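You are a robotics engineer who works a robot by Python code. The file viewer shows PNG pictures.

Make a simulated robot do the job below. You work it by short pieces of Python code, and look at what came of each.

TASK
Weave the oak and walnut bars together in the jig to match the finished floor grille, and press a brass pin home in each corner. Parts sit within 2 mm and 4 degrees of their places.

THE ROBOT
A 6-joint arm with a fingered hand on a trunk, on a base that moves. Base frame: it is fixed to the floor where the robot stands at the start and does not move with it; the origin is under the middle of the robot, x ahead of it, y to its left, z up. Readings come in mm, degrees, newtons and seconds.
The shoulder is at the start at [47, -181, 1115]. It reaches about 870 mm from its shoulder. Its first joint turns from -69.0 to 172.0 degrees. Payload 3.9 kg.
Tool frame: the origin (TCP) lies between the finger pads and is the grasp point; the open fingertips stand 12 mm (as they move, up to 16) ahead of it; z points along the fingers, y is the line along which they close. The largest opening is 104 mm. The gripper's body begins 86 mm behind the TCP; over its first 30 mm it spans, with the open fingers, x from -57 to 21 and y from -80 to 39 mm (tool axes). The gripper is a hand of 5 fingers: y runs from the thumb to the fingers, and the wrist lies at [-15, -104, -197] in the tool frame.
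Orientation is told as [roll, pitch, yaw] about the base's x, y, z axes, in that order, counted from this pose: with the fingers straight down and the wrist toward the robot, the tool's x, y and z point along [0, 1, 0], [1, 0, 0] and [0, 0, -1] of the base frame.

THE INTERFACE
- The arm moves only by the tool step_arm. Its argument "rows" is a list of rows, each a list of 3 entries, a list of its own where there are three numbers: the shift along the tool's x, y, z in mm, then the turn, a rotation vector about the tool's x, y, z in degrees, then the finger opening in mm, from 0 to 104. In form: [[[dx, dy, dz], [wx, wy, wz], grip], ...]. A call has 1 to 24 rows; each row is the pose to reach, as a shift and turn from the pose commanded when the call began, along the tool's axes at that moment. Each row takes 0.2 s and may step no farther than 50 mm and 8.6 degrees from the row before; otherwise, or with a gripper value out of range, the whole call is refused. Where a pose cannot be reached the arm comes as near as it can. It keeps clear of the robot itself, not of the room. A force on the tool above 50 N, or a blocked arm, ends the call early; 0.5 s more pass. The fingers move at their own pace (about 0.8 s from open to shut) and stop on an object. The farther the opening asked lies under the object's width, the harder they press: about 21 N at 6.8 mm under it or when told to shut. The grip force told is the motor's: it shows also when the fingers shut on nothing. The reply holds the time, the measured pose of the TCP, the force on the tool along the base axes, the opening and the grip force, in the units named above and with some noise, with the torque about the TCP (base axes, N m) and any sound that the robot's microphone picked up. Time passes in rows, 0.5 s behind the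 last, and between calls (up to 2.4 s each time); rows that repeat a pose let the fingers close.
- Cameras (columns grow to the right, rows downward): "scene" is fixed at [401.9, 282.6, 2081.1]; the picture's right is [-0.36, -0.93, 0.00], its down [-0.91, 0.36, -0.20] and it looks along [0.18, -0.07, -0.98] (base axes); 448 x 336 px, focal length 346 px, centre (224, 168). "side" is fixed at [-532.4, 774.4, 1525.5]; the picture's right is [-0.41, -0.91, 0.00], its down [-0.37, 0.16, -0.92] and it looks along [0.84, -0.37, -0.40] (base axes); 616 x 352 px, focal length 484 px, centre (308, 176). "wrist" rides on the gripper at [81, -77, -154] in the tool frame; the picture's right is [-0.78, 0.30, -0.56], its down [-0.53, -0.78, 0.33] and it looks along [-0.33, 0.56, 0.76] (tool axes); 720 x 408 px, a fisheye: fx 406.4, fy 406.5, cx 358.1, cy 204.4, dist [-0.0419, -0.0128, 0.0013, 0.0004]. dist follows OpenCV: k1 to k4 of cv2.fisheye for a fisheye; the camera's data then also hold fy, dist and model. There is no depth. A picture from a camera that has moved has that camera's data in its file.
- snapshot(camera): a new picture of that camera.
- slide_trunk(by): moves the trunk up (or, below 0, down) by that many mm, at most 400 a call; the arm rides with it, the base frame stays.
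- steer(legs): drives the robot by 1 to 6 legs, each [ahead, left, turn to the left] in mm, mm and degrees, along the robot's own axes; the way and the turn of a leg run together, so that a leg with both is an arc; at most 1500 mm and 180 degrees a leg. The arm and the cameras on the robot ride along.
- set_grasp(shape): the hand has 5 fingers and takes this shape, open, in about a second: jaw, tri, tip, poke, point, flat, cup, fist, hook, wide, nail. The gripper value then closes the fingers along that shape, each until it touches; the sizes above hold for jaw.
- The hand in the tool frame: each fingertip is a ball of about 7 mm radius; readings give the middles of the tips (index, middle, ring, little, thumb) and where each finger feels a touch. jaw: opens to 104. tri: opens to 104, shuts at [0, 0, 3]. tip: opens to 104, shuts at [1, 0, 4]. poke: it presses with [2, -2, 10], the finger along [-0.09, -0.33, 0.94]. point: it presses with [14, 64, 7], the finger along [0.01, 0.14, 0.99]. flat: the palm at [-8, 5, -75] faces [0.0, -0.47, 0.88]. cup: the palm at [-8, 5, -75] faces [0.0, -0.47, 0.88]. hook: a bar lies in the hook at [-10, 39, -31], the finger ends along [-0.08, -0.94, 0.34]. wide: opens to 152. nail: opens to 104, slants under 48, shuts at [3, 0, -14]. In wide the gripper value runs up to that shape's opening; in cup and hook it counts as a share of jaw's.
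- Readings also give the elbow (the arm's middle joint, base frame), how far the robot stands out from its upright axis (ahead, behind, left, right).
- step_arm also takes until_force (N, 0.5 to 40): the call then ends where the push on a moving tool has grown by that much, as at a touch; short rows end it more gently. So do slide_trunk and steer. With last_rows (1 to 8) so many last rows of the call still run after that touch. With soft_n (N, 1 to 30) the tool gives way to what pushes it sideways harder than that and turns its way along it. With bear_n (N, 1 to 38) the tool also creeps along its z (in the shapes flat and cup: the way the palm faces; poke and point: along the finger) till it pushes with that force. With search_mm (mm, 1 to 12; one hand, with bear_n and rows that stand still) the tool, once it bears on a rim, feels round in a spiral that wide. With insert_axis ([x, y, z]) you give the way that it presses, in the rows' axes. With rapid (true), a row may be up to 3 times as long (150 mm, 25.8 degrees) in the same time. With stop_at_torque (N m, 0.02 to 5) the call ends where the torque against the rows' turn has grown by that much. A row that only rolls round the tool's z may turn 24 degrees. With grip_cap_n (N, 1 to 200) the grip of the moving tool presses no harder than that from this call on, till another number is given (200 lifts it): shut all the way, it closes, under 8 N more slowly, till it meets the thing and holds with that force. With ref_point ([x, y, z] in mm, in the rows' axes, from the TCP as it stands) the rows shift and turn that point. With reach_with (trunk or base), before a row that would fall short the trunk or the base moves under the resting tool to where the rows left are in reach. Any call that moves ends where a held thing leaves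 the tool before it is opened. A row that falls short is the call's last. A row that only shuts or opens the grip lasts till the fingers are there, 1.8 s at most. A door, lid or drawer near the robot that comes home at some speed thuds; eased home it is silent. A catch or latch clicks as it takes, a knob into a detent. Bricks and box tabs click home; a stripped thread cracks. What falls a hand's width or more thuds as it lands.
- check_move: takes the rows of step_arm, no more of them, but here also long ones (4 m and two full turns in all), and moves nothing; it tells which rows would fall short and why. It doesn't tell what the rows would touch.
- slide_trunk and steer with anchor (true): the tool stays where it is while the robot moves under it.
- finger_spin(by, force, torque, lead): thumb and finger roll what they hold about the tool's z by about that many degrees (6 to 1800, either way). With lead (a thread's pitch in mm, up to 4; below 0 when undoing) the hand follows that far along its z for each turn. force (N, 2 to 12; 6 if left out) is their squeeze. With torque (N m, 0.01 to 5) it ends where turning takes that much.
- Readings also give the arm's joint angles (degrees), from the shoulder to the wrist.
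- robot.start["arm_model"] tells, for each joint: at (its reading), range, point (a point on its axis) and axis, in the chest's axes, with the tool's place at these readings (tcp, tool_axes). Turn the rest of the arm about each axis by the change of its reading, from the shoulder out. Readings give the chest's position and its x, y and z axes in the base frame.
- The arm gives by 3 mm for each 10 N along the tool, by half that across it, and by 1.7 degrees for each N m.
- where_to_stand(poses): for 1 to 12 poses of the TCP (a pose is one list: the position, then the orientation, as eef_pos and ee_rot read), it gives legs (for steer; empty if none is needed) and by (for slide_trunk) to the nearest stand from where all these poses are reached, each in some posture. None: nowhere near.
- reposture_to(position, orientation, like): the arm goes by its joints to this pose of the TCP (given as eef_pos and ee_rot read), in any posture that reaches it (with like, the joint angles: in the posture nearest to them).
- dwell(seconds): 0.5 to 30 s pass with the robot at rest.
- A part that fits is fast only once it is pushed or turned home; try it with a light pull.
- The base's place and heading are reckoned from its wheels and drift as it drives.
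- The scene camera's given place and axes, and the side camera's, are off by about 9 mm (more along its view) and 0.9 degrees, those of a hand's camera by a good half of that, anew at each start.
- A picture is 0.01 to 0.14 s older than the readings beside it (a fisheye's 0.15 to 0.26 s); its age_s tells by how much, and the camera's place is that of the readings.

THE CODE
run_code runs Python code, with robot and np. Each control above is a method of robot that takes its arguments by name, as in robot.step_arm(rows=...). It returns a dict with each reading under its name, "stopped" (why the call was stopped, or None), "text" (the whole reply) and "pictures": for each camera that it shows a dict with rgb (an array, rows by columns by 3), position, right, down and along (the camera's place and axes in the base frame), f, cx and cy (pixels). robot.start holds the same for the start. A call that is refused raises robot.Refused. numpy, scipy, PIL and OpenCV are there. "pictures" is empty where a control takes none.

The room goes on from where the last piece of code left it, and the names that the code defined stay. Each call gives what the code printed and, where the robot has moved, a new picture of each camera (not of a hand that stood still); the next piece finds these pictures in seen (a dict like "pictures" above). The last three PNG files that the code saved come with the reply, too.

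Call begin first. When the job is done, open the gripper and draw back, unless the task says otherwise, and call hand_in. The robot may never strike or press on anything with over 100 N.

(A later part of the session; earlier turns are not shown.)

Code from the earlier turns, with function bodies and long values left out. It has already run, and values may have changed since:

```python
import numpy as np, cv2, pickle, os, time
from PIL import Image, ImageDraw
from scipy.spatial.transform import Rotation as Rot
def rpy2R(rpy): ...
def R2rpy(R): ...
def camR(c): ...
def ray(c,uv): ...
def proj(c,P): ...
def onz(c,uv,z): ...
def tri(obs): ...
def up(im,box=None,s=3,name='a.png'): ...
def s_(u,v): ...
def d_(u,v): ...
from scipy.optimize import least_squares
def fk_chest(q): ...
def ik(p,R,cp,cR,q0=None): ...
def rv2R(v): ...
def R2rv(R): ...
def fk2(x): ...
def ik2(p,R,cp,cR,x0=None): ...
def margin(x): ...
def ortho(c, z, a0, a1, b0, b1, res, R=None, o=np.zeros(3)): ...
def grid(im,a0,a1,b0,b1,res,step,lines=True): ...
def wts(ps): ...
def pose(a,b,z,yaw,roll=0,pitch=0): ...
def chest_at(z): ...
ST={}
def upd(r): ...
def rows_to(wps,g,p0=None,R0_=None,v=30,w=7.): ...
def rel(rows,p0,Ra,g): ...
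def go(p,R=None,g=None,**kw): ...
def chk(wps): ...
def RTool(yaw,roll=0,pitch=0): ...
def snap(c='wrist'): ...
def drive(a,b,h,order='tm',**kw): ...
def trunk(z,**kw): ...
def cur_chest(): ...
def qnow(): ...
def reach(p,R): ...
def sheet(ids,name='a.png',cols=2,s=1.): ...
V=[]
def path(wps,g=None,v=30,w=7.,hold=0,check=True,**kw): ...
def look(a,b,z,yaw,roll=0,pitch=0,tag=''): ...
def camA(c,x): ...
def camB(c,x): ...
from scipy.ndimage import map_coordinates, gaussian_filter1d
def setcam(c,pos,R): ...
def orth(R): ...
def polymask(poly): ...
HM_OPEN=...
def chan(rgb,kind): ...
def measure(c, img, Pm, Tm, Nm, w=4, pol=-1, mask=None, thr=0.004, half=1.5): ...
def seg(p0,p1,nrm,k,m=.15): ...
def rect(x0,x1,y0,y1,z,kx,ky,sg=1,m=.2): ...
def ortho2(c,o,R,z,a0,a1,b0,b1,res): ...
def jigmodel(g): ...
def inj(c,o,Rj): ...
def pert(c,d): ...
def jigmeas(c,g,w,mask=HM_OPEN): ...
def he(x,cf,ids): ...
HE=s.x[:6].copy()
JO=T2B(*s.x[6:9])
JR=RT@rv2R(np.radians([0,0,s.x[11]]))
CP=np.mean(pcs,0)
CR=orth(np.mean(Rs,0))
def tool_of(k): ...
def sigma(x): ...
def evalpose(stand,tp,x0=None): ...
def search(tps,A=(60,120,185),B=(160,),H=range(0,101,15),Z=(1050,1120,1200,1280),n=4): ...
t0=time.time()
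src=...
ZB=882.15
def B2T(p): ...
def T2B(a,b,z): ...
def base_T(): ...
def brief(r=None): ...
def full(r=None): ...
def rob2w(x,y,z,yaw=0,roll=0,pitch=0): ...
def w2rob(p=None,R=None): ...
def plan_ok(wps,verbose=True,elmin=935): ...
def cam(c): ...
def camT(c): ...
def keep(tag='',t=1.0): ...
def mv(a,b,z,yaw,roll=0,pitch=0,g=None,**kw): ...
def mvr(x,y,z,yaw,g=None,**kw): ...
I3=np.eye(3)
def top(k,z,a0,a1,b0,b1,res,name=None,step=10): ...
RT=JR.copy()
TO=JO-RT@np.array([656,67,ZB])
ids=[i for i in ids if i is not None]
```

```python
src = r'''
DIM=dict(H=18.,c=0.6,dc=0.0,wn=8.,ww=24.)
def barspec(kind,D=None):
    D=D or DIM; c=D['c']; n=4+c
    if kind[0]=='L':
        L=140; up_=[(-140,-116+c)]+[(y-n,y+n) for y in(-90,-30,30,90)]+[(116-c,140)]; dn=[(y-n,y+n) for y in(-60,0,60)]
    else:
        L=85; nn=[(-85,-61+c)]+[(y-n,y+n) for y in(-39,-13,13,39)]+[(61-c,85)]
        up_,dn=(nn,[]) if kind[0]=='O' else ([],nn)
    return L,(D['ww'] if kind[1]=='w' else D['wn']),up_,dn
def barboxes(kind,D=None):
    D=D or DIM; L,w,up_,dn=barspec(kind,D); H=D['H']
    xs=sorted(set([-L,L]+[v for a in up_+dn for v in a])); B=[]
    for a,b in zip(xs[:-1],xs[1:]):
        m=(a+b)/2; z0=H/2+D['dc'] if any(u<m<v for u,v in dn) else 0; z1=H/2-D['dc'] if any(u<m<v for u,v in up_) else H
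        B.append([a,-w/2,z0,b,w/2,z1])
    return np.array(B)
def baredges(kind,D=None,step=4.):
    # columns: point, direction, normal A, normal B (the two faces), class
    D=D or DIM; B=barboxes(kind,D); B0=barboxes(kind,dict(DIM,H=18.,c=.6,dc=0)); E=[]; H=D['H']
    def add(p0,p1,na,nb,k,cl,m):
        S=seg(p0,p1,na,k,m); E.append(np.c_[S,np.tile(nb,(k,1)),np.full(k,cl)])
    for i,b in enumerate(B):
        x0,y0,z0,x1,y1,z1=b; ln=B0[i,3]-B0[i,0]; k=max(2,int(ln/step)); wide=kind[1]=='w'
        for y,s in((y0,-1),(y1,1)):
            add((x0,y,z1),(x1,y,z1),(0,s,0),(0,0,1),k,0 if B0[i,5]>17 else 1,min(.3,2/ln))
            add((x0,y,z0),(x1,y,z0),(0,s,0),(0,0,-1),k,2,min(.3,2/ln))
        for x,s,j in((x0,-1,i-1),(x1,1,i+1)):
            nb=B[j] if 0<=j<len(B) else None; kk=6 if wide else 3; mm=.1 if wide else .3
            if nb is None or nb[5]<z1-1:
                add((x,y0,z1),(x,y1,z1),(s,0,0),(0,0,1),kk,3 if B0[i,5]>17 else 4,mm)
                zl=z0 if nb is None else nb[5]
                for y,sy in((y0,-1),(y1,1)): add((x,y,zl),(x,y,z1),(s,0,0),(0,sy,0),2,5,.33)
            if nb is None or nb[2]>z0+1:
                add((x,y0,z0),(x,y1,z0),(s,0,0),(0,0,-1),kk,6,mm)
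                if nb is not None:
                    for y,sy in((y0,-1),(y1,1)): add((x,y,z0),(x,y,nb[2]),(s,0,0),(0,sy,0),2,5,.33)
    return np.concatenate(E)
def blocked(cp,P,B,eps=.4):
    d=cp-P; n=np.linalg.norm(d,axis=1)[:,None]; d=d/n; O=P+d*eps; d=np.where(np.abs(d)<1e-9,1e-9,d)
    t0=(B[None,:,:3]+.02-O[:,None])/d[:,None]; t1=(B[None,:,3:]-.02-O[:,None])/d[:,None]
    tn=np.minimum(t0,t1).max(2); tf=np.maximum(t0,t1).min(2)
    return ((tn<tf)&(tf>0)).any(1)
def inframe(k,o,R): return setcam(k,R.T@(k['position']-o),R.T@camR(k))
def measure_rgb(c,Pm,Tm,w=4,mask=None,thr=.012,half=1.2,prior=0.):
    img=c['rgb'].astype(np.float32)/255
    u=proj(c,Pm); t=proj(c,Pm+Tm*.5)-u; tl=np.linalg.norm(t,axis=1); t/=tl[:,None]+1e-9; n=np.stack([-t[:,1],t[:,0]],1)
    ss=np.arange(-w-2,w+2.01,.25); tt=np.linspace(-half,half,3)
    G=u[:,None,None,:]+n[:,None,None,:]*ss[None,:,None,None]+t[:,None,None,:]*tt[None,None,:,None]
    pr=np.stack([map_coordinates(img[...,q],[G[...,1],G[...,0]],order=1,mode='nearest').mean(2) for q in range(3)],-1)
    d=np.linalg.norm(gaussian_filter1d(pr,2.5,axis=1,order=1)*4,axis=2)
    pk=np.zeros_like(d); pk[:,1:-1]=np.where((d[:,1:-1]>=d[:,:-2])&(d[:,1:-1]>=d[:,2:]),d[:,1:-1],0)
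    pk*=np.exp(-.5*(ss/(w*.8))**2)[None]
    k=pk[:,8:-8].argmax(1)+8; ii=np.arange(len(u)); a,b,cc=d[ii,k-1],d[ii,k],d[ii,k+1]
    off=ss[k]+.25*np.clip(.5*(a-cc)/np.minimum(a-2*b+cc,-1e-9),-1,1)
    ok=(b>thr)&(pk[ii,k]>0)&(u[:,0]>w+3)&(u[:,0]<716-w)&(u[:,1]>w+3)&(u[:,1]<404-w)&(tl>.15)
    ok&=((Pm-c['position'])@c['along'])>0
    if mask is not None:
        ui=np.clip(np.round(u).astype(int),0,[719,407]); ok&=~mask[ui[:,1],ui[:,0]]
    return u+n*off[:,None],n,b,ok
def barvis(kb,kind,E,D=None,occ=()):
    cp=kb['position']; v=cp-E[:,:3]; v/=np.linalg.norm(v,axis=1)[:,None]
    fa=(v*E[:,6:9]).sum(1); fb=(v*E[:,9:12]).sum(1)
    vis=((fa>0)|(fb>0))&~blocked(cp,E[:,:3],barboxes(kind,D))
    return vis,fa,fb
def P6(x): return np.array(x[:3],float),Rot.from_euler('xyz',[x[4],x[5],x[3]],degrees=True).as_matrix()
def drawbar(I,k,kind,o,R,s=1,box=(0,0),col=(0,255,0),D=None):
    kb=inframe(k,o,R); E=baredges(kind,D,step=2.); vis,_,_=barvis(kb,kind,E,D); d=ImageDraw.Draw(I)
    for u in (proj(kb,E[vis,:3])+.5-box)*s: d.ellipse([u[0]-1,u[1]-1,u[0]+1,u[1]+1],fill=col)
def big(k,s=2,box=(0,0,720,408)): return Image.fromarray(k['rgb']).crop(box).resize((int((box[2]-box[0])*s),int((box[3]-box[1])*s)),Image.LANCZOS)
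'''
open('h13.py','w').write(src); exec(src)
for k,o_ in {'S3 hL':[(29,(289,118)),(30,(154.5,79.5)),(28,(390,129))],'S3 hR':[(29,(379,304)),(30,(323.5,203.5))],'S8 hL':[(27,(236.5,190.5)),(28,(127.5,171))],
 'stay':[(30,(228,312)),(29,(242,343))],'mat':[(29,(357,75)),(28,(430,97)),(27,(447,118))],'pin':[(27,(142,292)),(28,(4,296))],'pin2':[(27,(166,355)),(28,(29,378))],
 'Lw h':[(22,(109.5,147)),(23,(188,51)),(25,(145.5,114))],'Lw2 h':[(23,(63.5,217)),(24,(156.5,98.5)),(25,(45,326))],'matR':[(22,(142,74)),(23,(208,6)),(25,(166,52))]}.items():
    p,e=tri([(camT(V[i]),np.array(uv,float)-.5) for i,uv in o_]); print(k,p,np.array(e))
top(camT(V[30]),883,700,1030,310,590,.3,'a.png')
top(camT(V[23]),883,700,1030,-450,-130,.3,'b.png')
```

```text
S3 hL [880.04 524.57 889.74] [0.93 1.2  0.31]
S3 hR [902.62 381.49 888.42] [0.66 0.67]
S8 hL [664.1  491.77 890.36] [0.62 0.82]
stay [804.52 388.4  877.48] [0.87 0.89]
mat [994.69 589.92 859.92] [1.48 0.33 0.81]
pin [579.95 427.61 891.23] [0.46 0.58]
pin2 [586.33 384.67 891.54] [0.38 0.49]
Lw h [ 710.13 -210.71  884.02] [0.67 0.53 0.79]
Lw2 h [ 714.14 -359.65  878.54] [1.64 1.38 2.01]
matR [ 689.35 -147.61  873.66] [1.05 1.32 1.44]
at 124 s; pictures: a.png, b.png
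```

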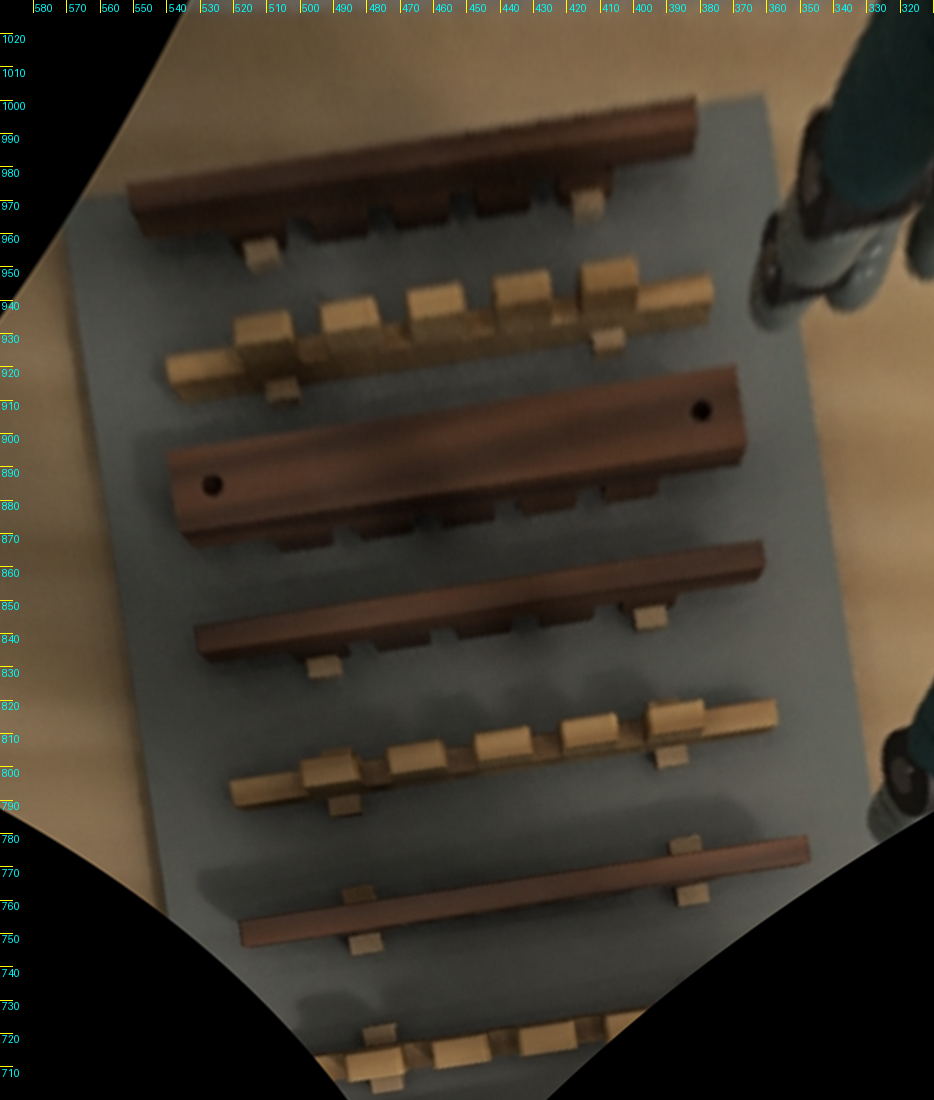

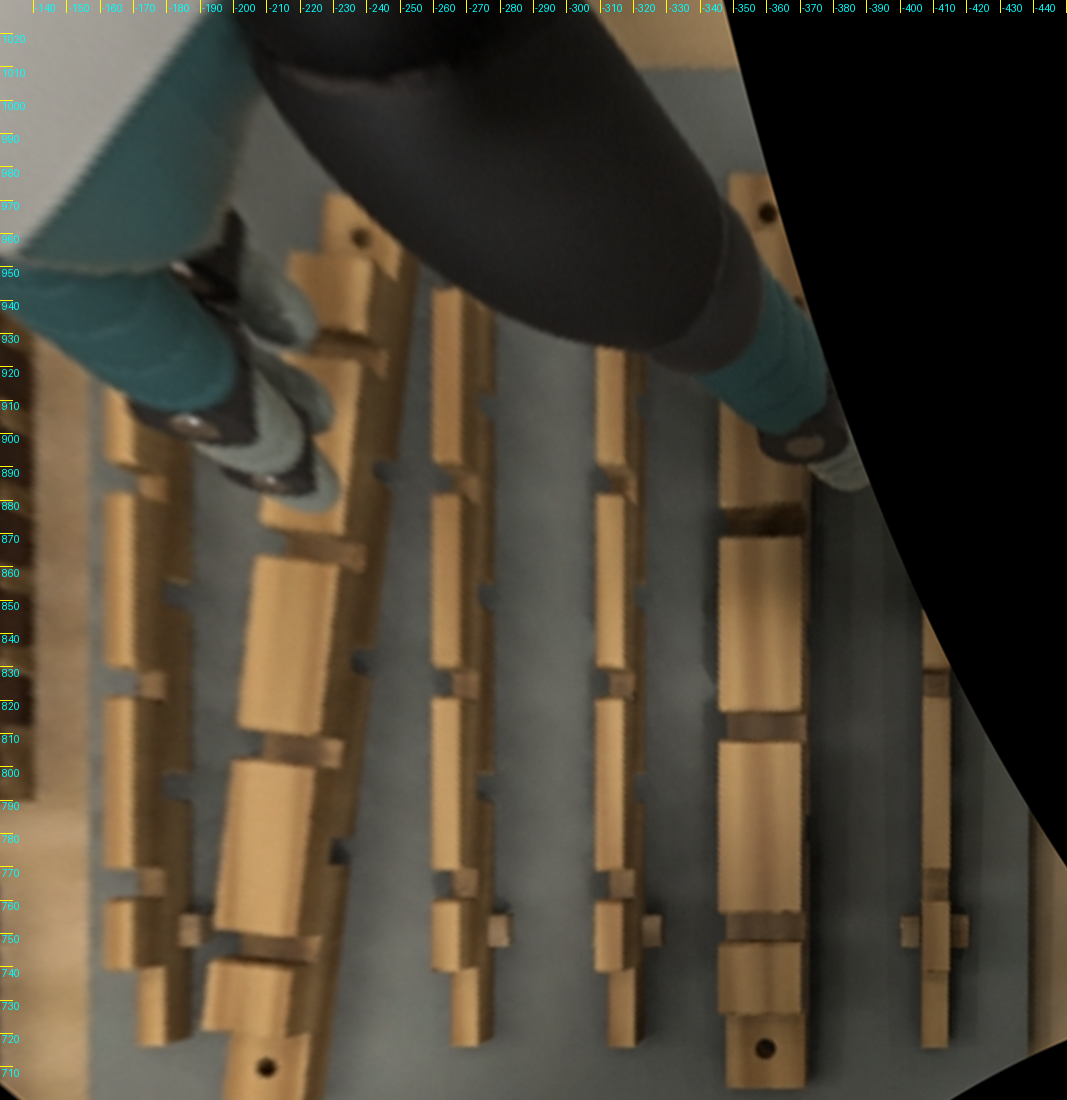

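```python
BARS={'S1':('Wn',[980,462,868,98.8]),'S2':('On',[936,456.5,868,98.8]),'S3':('Ww',[893,453,868,98.8]),'S4':('Wn',[850,444.5,868,98.8]),'S5':('On',[806,438,868,98.8]),'S6':('Wn',[762,432,868,98.8]),'S7':('On',[719,425,868,98.8]),'S8':('Ww',[675.5,419.5,868,98.8]),'S9':('Wn',[632,412,868,98.8]),
'L1':('Ln',[855,-169,868,0]),'L2':('Lw',[837,-221,868,-5.5]),'L3':('Ln',[855,-266,868,0]),'L4':('Ln',[855,-314,868,0]),'L5':('Lw',[842,-358.5,868,0]),'L6':('Ln',[855,-411,868,0])}
def fitgroup(names,vids,ws=(6,4,3,2,2),freeD=True):
    X=np.array([BARS[n][1] for n in names],float); D=dict(DIM); K={i:camT(V[i]) for i in vids}; dv=np.zeros((len(vids),6))
    for it,w in enumerate(ws):
        ms=[]
        for a,n in enumerate(names):
            kind=BARS[n][0]; E=baredges(kind,D); o,R=P6(list(X[a])+[0,0])
            for b,i in enumerate(vids):
                kb=inframe(pert(K[i],dv[b]),o,R); vis,fa,fb=barvis(kb,kind,E,D)
                vis&=(np.abs(fa)>.15)&(np.abs(fb)>.15)|((fa<0)&(fb>.3))
                uv,nn,st,ok=measure_rgb(kb,E[:,:3],E[:,3:6],w=w,mask=HM_OPEN); ok&=vis
                if ok.sum()>5: ms.append((a,b,kind,ok,uv[ok],nn[ok]))
        def res(x):
            Dd=dict(D,H=x[0],c=x[1],dc=x[2],wn=x[3],ww=x[4]) if (freeD and it>0) else D
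            Es={k:baredges(k,Dd) for k in set(m[2] for m in ms)}; Xx=x[5:5+X.size].reshape(X.shape); dd=x[5+X.size:].reshape(-1,6); Ks=[pert(K[i],dd[b]) for b,i in enumerate(vids)]; out=[]
            for a,b,kind,ok,uv,nn in ms:
                o,R=P6(list(Xx[a])+[0,0]); out.append(((proj(Ks[b],Es[kind][ok,:3]@R.T+o)-uv)*nn).sum(1))
            out.append((dd*[2,2,2,8,8,8]).ravel()); out.append((x[:5]-[D['H'],D['c'],D['dc'],D['wn'],D['ww']])*.01)
            return np.concatenate(out)
        s=least_squares(res,np.r_[D['H'],D['c'],D['dc'],D['wn'],D['ww'],X.ravel(),dv.ravel()],loss='cauchy',f_scale=max(.4,w/4),max_nfev=10)
        x=s.x; D=dict(H=x[0],c=x[1],dc=x[2],wn=x[3],ww=x[4]); X=x[5:5+X.size].reshape(X.shape); dv=x[5+X.size:].reshape(-1,6)
        print({k:round(v,2) for k,v in D.items()},len(s.fun),round(np.median(np.abs(s.fun)),3))
    print(X); print(dv)
    return X,D,{i:pert(K[i],dv[b]) for b,i in enumerate(vids)}
nS=['S%d'%i for i in range(1,10)]; nL=['L%d'%i for i in range(1,7)]
XS,DS,KS=fitgroup(nS,[27,28,29,30]); XL,DL,KL=fitgroup(nL,[22,23,24,25])
I=big(KS[30],3,(0,0,440,408))
for n,x in zip(nS,XS): drawbar(I,KS[30],BARS[n][0],*P6(list(x)+[0,0]),s=3,D=DS)
I.save('a.png')
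I=big(KL[23],3,(0,0,440,408))
for n,x in zip(nL,XL): drawbar(I,KL[23],BARS[n][0],*P6(list(x)+[0,0]),s=3,D=DL)
I.save('b.png')
```

```text
{'H': np.float64(18.0), 'c': np.float64(0.6), 'dc': np.float64(0.0), 'wn': np.float64(8.0), 'ww': np.float64(24.0)} 2812 0.296
{'H': np.float64(18.6), 'c': np.float64(0.68), 'dc': np.float64(0.32), 'wn': np.float64(7.88), 'ww': np.float64(24.13)} 2866 0.206
{'H': np.float64(18.66), 'c': np.float64(0.68), 'dc': np.float64(0.32), 'wn': np.float64(7.89), 'ww': np.float64(24.15)} 2856 0.193
{'H': np.float64(18.69), 'c': np.float64(0.68), 'dc': np.float64(0.31), 'wn': np.float64(7.91), 'ww': np.float64(24.17)} 2799 0.177
{'H': np.float64(18.69), 'c': np.float64(0.68), 'dc': np.float64(0.31), 'wn': np.float64(7.91), 'ww': np.float64(24.16)} 2798 0.177
[[979.71 465.6  867.57  98.68]
 [936.16 458.71 867.67  98.67]
 [892.99 452.54 867.63  98.69]
 [849.35 446.02 867.81  98.65]
 [805.99 439.03 867.36  98.58]
 [761.6  432.57 868.99  98.56]
 [718.71 425.77 867.64  98.5 ]
 [675.17 419.9  867.74  98.41]
 [631.52 413.32 868.26  98.61]]
[[-1.31  0.71 -0.61 -0.02  0.02  0.04]
 [-0.08  0.05  0.   -0.19 -0.03  0.01]
 [ 0.37 -0.04  0.94 -0.22  0.   -0.09]
 [-0.05 -0.62 -0.02 -0.17 -0.02 -0.05]]
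{'H': np.float64(18.0), 'c': np.float64(0.6), 'dc': np.float64(0.0), 'wn': np.float64(8.0), 'ww': np.float64(24.0)} 3374 0.374
{'H': np.float64(18.77), 'c': np.float64(0.68), 'dc': np.float64(0.43), 'wn': np.float64(7.95), 'ww': np.float64(24.31)} 3329 0.2
{'H': np.float64(18.79), 'c': np.float64(0.69), 'dc': np.float64(0.42), 'wn': np.float64(7.97), 'ww': np.float64(24.33)} 3307 0.19
{'H': np.float64(18.82), 'c': np.float64(0.71), 'dc': np.float64(0.41), 'wn': np.float64(7.98), 'ww': np.float64(24.34)} 3284 0.174
{'H': np.float64(18.82), 'c': np.float64(0.71), 'dc': np.float64(0.4), 'wn': np.float64(7.98), 'ww': np.float64(24.34)} 3287 0.176
[[ 854.98 -171.58  866.92   -0.22]
 [ 835.22 -221.1   867.13   -6.6 ]
 [ 854.68 -267.74  866.92   -0.15]
 [ 854.48 -316.    866.83   -0.18]
 [ 841.77 -360.35  867.04   -0.17]
 [ 854.72 -412.46  867.05   -0.14]]
[[ 0.04 -0.21  0.22  0.03  0.    0.16]
 [-0.61  1.58  0.05  0.   -0.11  0.03]
 [ 0.11  2.14 -0.11  0.11 -0.    0.15]
 [-0.04  0.07 -0.09  0.02 -0.15  0.23]]
at 124 s; pictures: a.png, b.png
```

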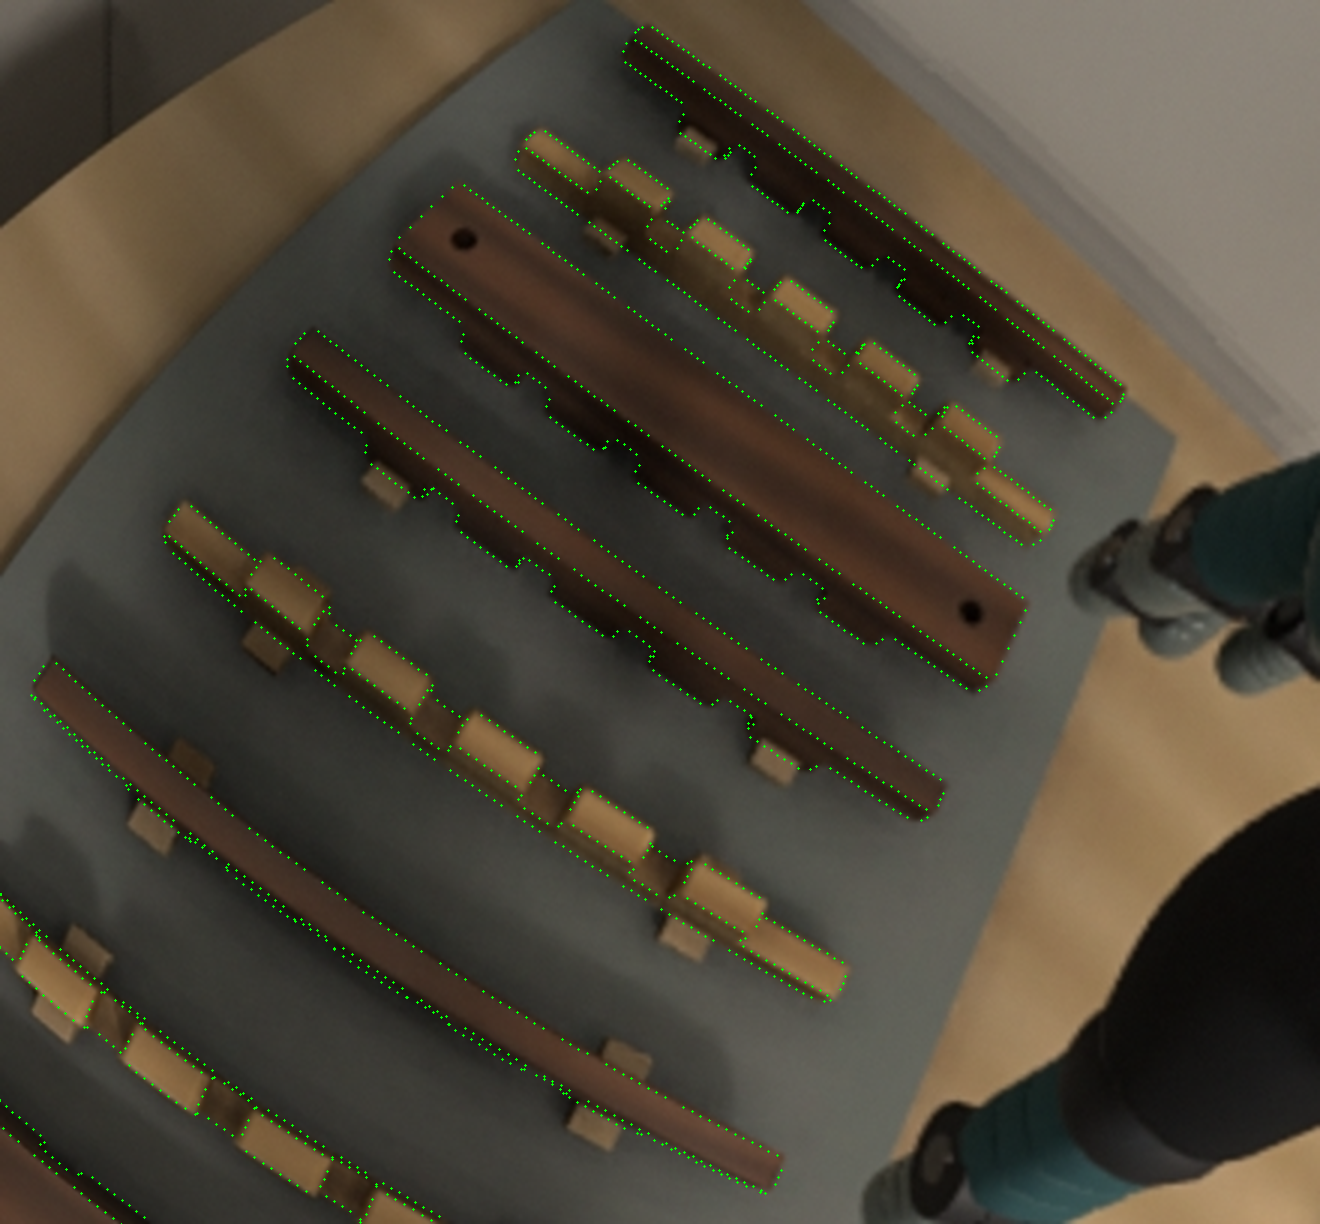

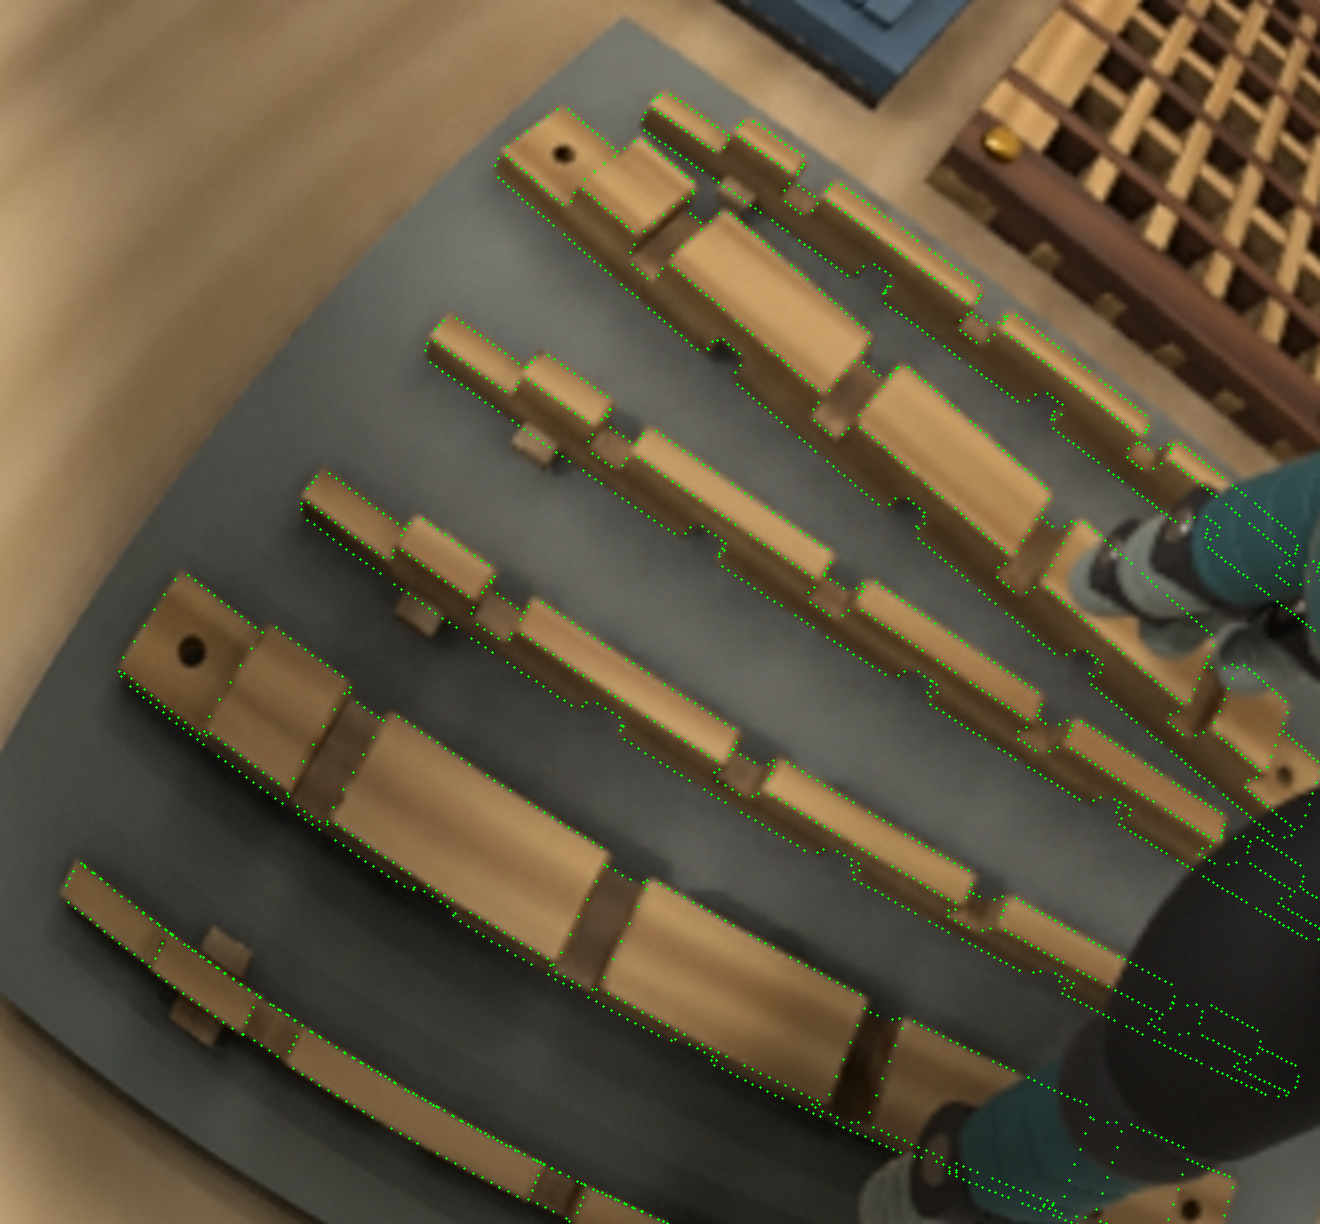

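```python
DIM.update(H=18.7,c=.69,dc=.35,wn=7.95,ww=24.2)
for n,x in zip(nS+nL,list(XS)+list(XL)): BARS[n]=(BARS[n][0],list(x))
def grip(g,n=1,**kw):
    ST['g']=g; return upd(robot.step_arm(rows=[[[0,0,0],[0,0,0],float(g)]]*n,**kw))
mv(800,380,990,10)
ids=[]
for sh in ('tip','tri','nail'):
    r=upd(robot.set_grasp(shape=sh)); print(sh,r['grip_width'],r['fingertips'])
    for g in (40,24,16,8):
        r=grip(g); r=upd(robot.dwell(seconds=.5)); print('  ',g,r['grip_width'],r['finger_force'],r['fingertips'])
        if g in(24,8): ids.append(keep(sh,.5))
sheet(ids,'a.png')
```

```text
tip 103.7 [[0.2, 57.9, 2.1], [-8.7, -3.2, -44.5], [-26.0, -6.9, -52.4], [-36.2, -9.6, -55.0], [0.0, -58.1, 2.5]]
   40 40.9 0.1 [[0.3, 26.7, 3.8], [-7.6, -4.0, -47.1], [-24.2, -6.9, -55.7], [-36.6, -8.2, -61.4], [-0.2, -27.6, 2.7]]
   24 23.5 0.1 [[0.4, 19.2, 3.5], [-7.6, -4.0, -47.1], [-24.2, -6.9, -55.7], [-36.6, -8.2, -61.4], [0.2, -19.7, 3.3]]
   16 16.8 0.0 [[-0.5, 14.6, 3.9], [-7.8, -3.2, -47.2], [-25.1, -6.5, -55.1], [-36.5, -8.0, -61.6], [0.0, -13.9, 3.4]]
   8 6.9 0.1 [[1.0, 10.0, 4.0], [-9.2, -4.1, -48.1], [-25.4, -7.1, -55.8], [-37.4, -8.1, -62.3], [0.4, -10.4, 3.6]]
tri 92.3 [[7.4, 58.6, 2.5], [-9.0, 55.0, 3.6], [-25.4, -7.1, -55.8], [-37.4, -8.1, -62.3], [1.2, -58.5, 1.7]]
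   40 39.8 0.2 [[8.4, 26.3, 3.9], [-8.7, 26.8, 4.3], [-25.0, -7.4, -55.0], [-35.7, -8.3, -61.6], [0.1, -28.0, 3.4]]
   24 26.4 0.0 [[8.3, 18.6, 4.0], [-9.0, 19.3, 3.9], [-25.1, -7.0, -54.9], [-36.3, -8.2, -60.6], [0.5, -20.0, 3.0]]
   16 15.5 0.1 [[9.1, 15.6, 3.1], [-8.1, 14.5, 4.0], [-25.4, -7.0, -54.9], [-36.2, -8.1, -62.0], [-0.5, -15.9, 2.7]]
   8 6.4 0.0 [[9.0, 11.3, 4.2], [-9.2, 11.2, 4.5], [-25.2, -6.3, -54.3], [-35.6, -7.4, -61.6], [-0.1, -11.9, 3.0]]
nail 92.9 [[0.5, 57.7, 1.5], [-9.4, -5.1, -45.5], [-25.2, -6.3, -54.3], [-35.6, -7.4, -61.6], [0.1, -58.6, 1.4]]
   40 40.8 0.1 [[0.8, 27.1, -13.7], [-9.0, -4.5, -47.2], [-25.2, -6.3, -54.3], [-36.5, -7.7, -61.2], [1.6, -29.0, -15.2]]
   24 24.2 0.2 [[3.1, 18.2, -13.7], [-9.0, -4.5, -47.2], [-25.5, -6.5, -54.8], [-35.5, -8.5, -61.8], [3.3, -19.7, -16.1]]
   16 16.1 0.0 [[2.7, 16.3, -12.0], [-9.0, -4.5, -47.2], [-25.5, -6.5, -54.8], [-35.5, -8.5, -61.8], [3.4, -15.4, -14.3]]
   8 7.8 0.1 [[4.5, 11.7, -12.5], [-9.0, -4.5, -47.2], [-25.5, -6.5, -54.8], [-35.5, -8.5, -61.8], [2.2, -11.8, -15.6]]
at 154 s; pictures: scene, wrist, side, a.png
```

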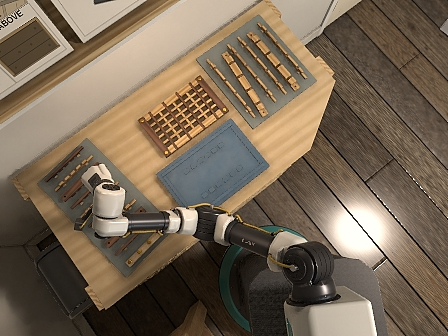

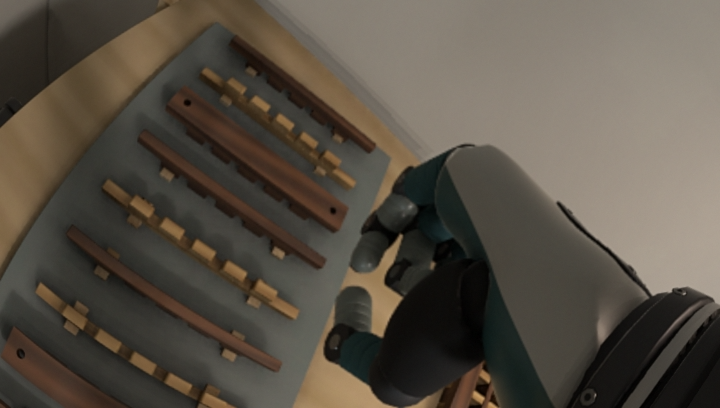

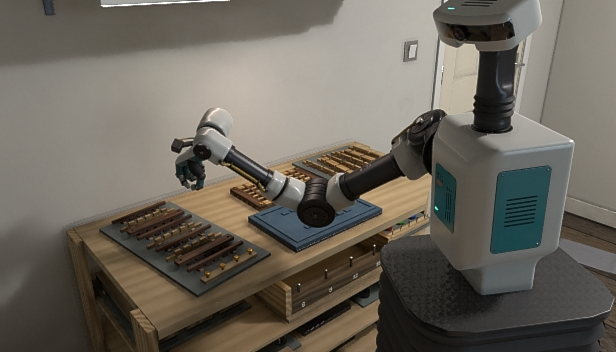

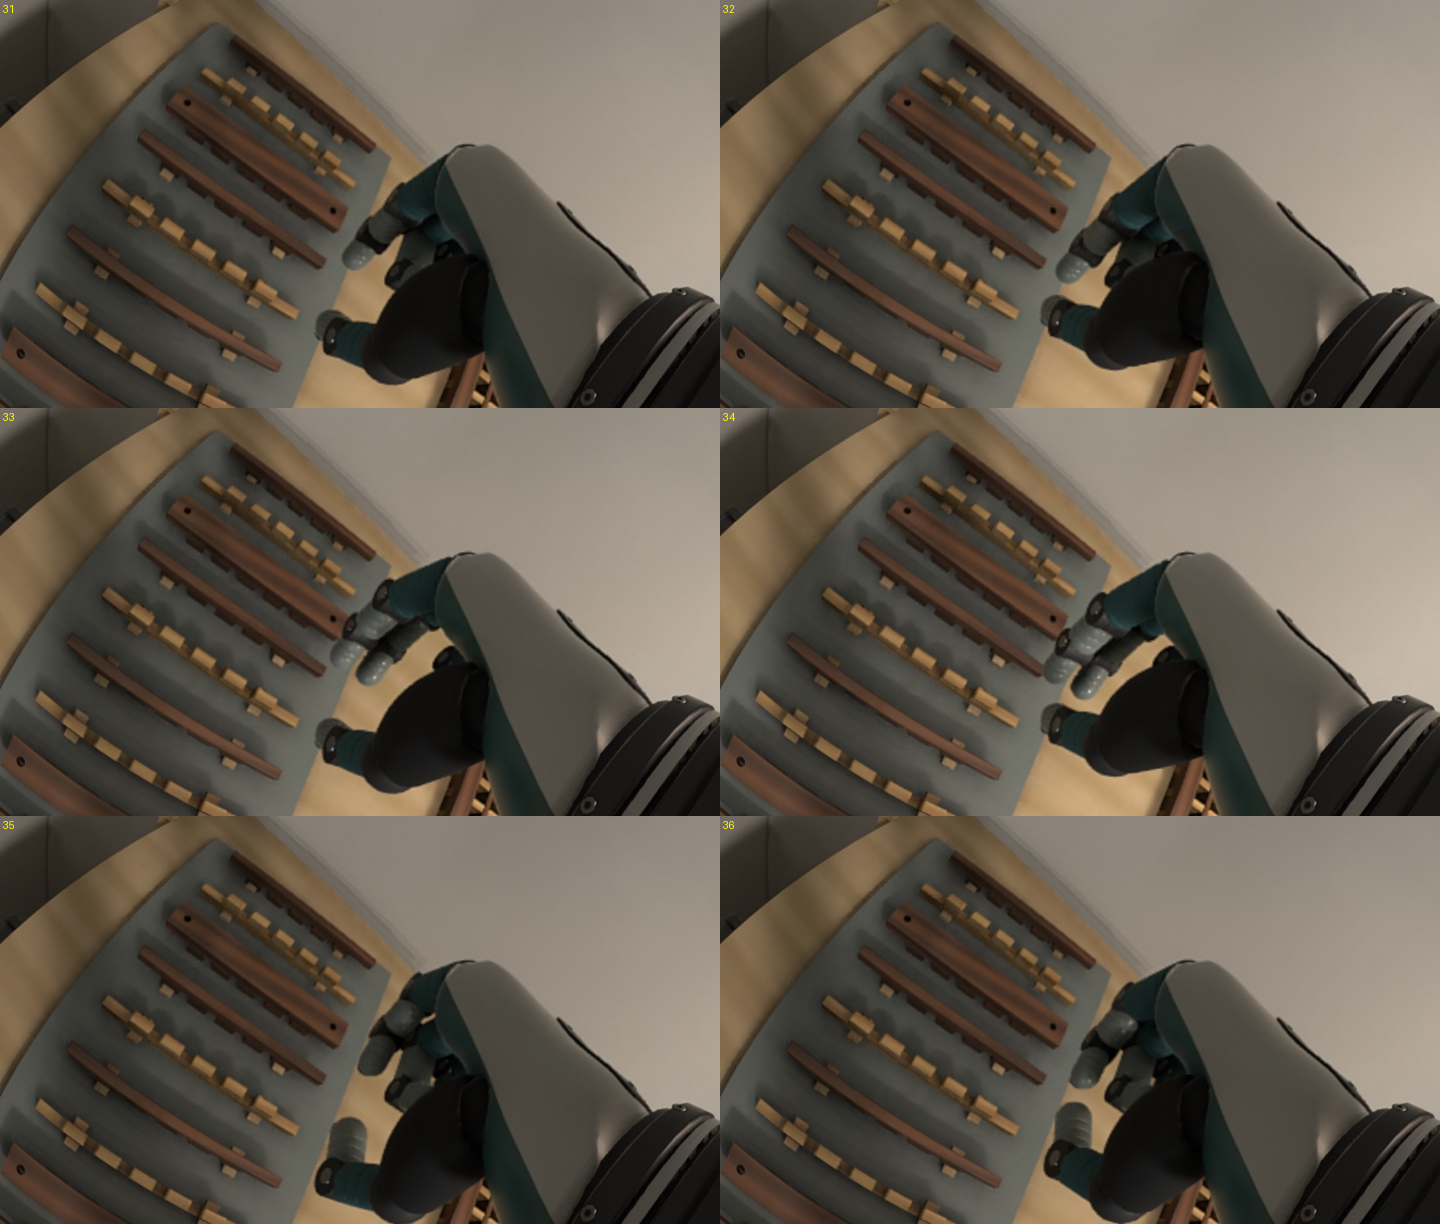

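```python
src = r'''
def grip(g,n=1,**kw):
    ST['g']=g; return upd(robot.step_arm(rows=[[[0,0,0],[0,0,0],float(g)]]*n,**kw))
def handmask(c):
    k=setcam(c,CP,CR); m=polymask([(385,178),(405,160),(460,135),(500,140),(720,280),(720,408),(470,408),(470,385),(385,395),(362,372),(356,345),(380,300),(378,262)]).astype(np.uint8)
    tips=np.array(c['tips']); ui=proj(k,tips[0]); ut=proj(k,tips[4]); I_=lambda u:(int(round(u[0])),int(round(u[1])))
    cv2.circle(m,I_(ui),19,1,-1); cv2.line(m,I_(ui+[12,-16]),(410,195),1,46)
    cv2.circle(m,I_(ut),20,1,-1); cv2.circle(m,I_(ut+[2,18]),20,1,-1); cv2.line(m,I_(ut+[18,22]),(400,350),1,50)
    if tips[1][2]>-20: um=proj(k,tips[1]); cv2.circle(m,I_(um),19,1,-1); cv2.line(m,I_(um),(420,220),1,40)
    return m>0
def maskof(c): return HM_OPEN if c['w']>80 else handmask(c)
def fitbar(k,kind,o,R,sig,mask,ws=(6,4,2.5,2),occ=None,cls=None,verbose=False):
    # k: camera in some frame; (o,R) prior pose of the bar in it. d = [dx,dy,dz,roll,pitch,yaw] in the bar's axes, about its top middle
    E=baredges(kind,step=3.); d=np.zeros(6); sig=np.array(sig,float); c0=np.array([0,0,13.])
    def pose(d):
        Rn=R@rv2R(np.radians(d[3:6])); return o+R@(c0+d[:3])-Rn@c0,Rn
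    for w in ws:
        on,Rn=pose(d); kb=inframe(k,on,Rn); vis,fa,fb=barvis(kb,kind,E)
        vis&=((np.abs(fa)>.15)&(np.abs(fb)>.15))|((fa<0)&(fb>.3))
        if cls is not None: vis&=np.isin(E[:,12],cls)
        if occ is not None and len(occ): vis&=~blocked(k['position'],E[:,:3]@Rn.T+on,occ,eps=.8)
        uv,nn,st,ok=measure_rgb(kb,E[:,:3],E[:,3:6],w=w,mask=mask); ok&=vis
        Pk=E[ok,:3]; uv=uv[ok]; nn=nn[ok]; fs=max(.35,w/5); wt=np.ones(len(Pk))
        def r_(d): on,Rn=pose(d); return ((proj(k,Pk@Rn.T+on)-uv)*nn).sum(1)
        for it in range(6):
            r=r_(d); J=np.stack([(r_(d+np.eye(6)[j]*1e-2)-r)/1e-2 for j in range(6)],1)
            wt=1/(1+(r/fs)**2)/0.6**2 if it>0 else 1/(1+(r/w)**2)/0.6**2
            Hs=J.T@(J*wt[:,None])+np.diag(1/sig**2); d=d-np.linalg.solve(Hs,J.T@(wt*r)+d/sig**2)
    r=r_(d); on,Rn=pose(d); info=dict(d=d,n=len(r),med=round(float(np.median(np.abs(r))),2),inl=round(float(np.mean(np.abs(r)<.6)),2),sd=np.sqrt(np.diag(np.linalg.inv(Hs))))
    if verbose: print(info)
    return on,Rn,info
def ypr(R): e=Rot.from_matrix(R).as_euler('xyz',degrees=True); return np.array([e[2],e[0],e[1]])
def nudge(dp,drv=(0,0,0),about=None,n=1,hold=0,g=None,**kw):
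    # shift dp and turn drv (deg), both in T axes; about: a point in T (else the TCP)
    R=ST['R']; dp=RT@np.array(dp,float); rv=RT@np.radians(np.array(drv,float)); g=ST['g'] if g is None else g; ST['g']=g; rows=[]
    for i in range(1,n+1):
        f=i/n; d=dp*f
        if about is not None:
            v=ST['p']-T2B(*about); d=d+rv2R(rv*f)@v-v
        rows.append([[float(x) for x in R.T@d],[float(x) for x in np.degrees(R.T@rv*f)],float(g)])
    return upd(robot.step_arm(rows=rows+[rows[-1]]*hold,**kw))
ZM=867.5
def seebar(name,i=None,save='a.png',ws=(10,6,4,2.5,2)):
    i=keep(name) if i is None else i; c=V[i]; k=camT(c); kind,x=BARS[name]; o,R=P6([x[0],x[1],ZM,x[3],0,0])
    o,R,inf=fitbar(k,kind,o,R,[10,10,1.,.05,.05,2],maskof(c),ws=ws); tp,tR=tool_of(k)
    print(name,'view',i,'bar',o,ypr(R),'n',inf['n'],inf['med'],inf['inl'],'tool',tp,R2rpy(tR))
    if save:
        box=(60,60,480,408); I=big(k,2.5,box); drawbar(I,k,kind,o,R,2.5,box[:2]); d=ImageDraw.Draw(I)
        for t in c['tips'][::4]:
            u=(proj(k,tp+tR@t)+.5-box[:2])*2.5; rr=7*406/np.linalg.norm(tp+tR@t-k['position'])*2.5; d.ellipse([u[0]-rr,u[1]-rr,u[0]+rr,u[1]+rr],outline=(255,0,0))
        I.save(save)
    return o,R,tp,tR
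'''
open('h14.py','w').write(src); exec(src)
r=upd(robot.set_grasp(shape='tip')); grip(24)
x=BARS['S5'][1]; mv(x[0],x[1],925,8.6); full()
o,R,tp,tR=seebar('S5')
```

```text
t 157.4 T [804.75 439.76 926.7 ] rpy [ 0.1  -0.1   8.63] F [-0.32  0.31  0.4 ] M [-0.02 -0.01 -0.01] w 26.5 ff 0.0 stop None 
  q [50.9, 15.7, 0.0, 66.4, -13.2, -85.9, 39.3] base [107.13 123.36  59.13] cz 1201.5 elbow [ 481.68  228.93 1007.9 ]
S5 view 37 bar [806.79 439.31 868.4 ] [98.54 -0.   -0.  ] n 120 0.22 0.82 tool [805.99 440.58 927.9 ] [ 0.13 -0.16  8.63]
at 158 s; pictures: scene, wrist, side, a.png
```

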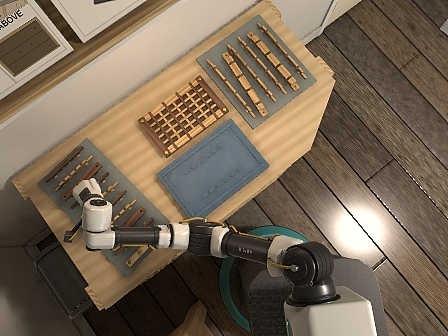

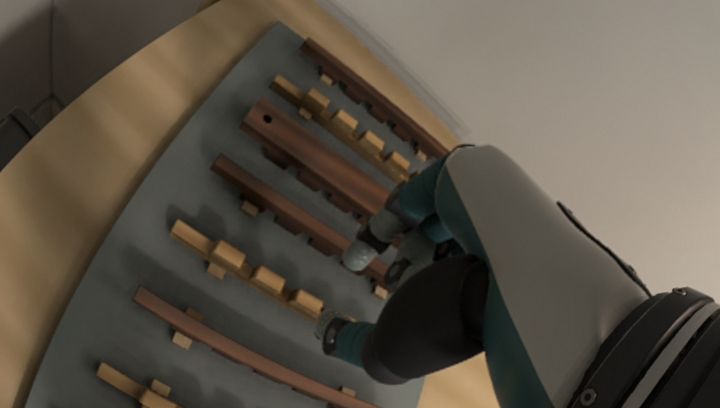

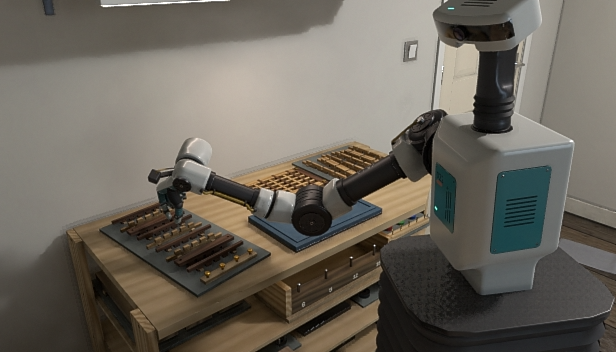

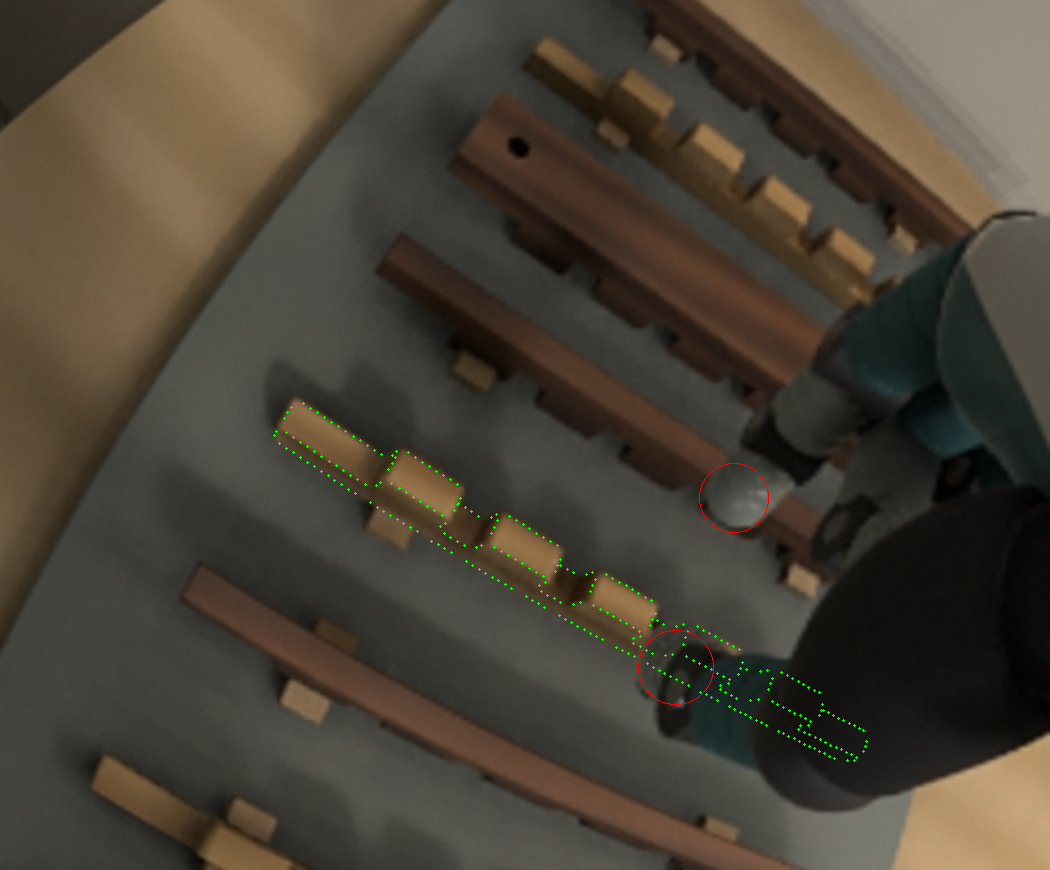

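```python
def pick_target(o,R,gx=0,gz=13.2): return o+R@np.array([gx,0,gz+3.6])
t=pick_target(o,R); d=t-tp; print(d)
r=nudge(d+[0,0,22],n=2); brief()
r=nudge([0,0,-21],n=3,until_force=3); brief()
o,R,tp,tR=seebar('S5',ws=(4,2.5,2)); brief(); print(pick_target(o,R)-tp, V[-1]['tips'])
```

```text
[  0.8   -1.27 -42.7 ]
t 159.3 T [807.33 437.62 906.  ] rpy [ 0.   -0.1   8.63] F [ 0.61 -1.44 -0.8 ] M [-0.01 -0.02  0.01] w 26.5 ff 0.2 stop None 
t 160.7 T [807.05 437.71 885.3 ] rpy [ 0.1  -0.1   8.63] F [-0.42 -0.71  0.4 ] M [ 0.02 -0.01  0.01] w 26.5 ff 0.0 stop None 
S5 view 38 bar [807.72 439.2  867.63] [98.59 -0.    0.  ] n 124 0.2 0.78 tool [809.36 438.02 884.92] [ 0.06 -0.1   8.67]
t 161.7 T [807.14 437.68 885.6 ] rpy [ 0.1  -0.1   8.63] F [-0.32 -0.01 -0.3 ] M [-0.04 -0.02  0.  ] w 26.5 ff 0.0 stop None {'mean force': [-0.04, 0.15, 0.15]}
[-1.64  1.18 -0.49] [[-0.1, 18.3, 4.2], [-9.0, -4.5, -47.2], [-25.6, -6.7, -54.7], [-36.5, -8.3, -61.0], [-0.3, -20.0, 2.9]]
at 162 s; pictures: scene, wrist, side, a.png
```

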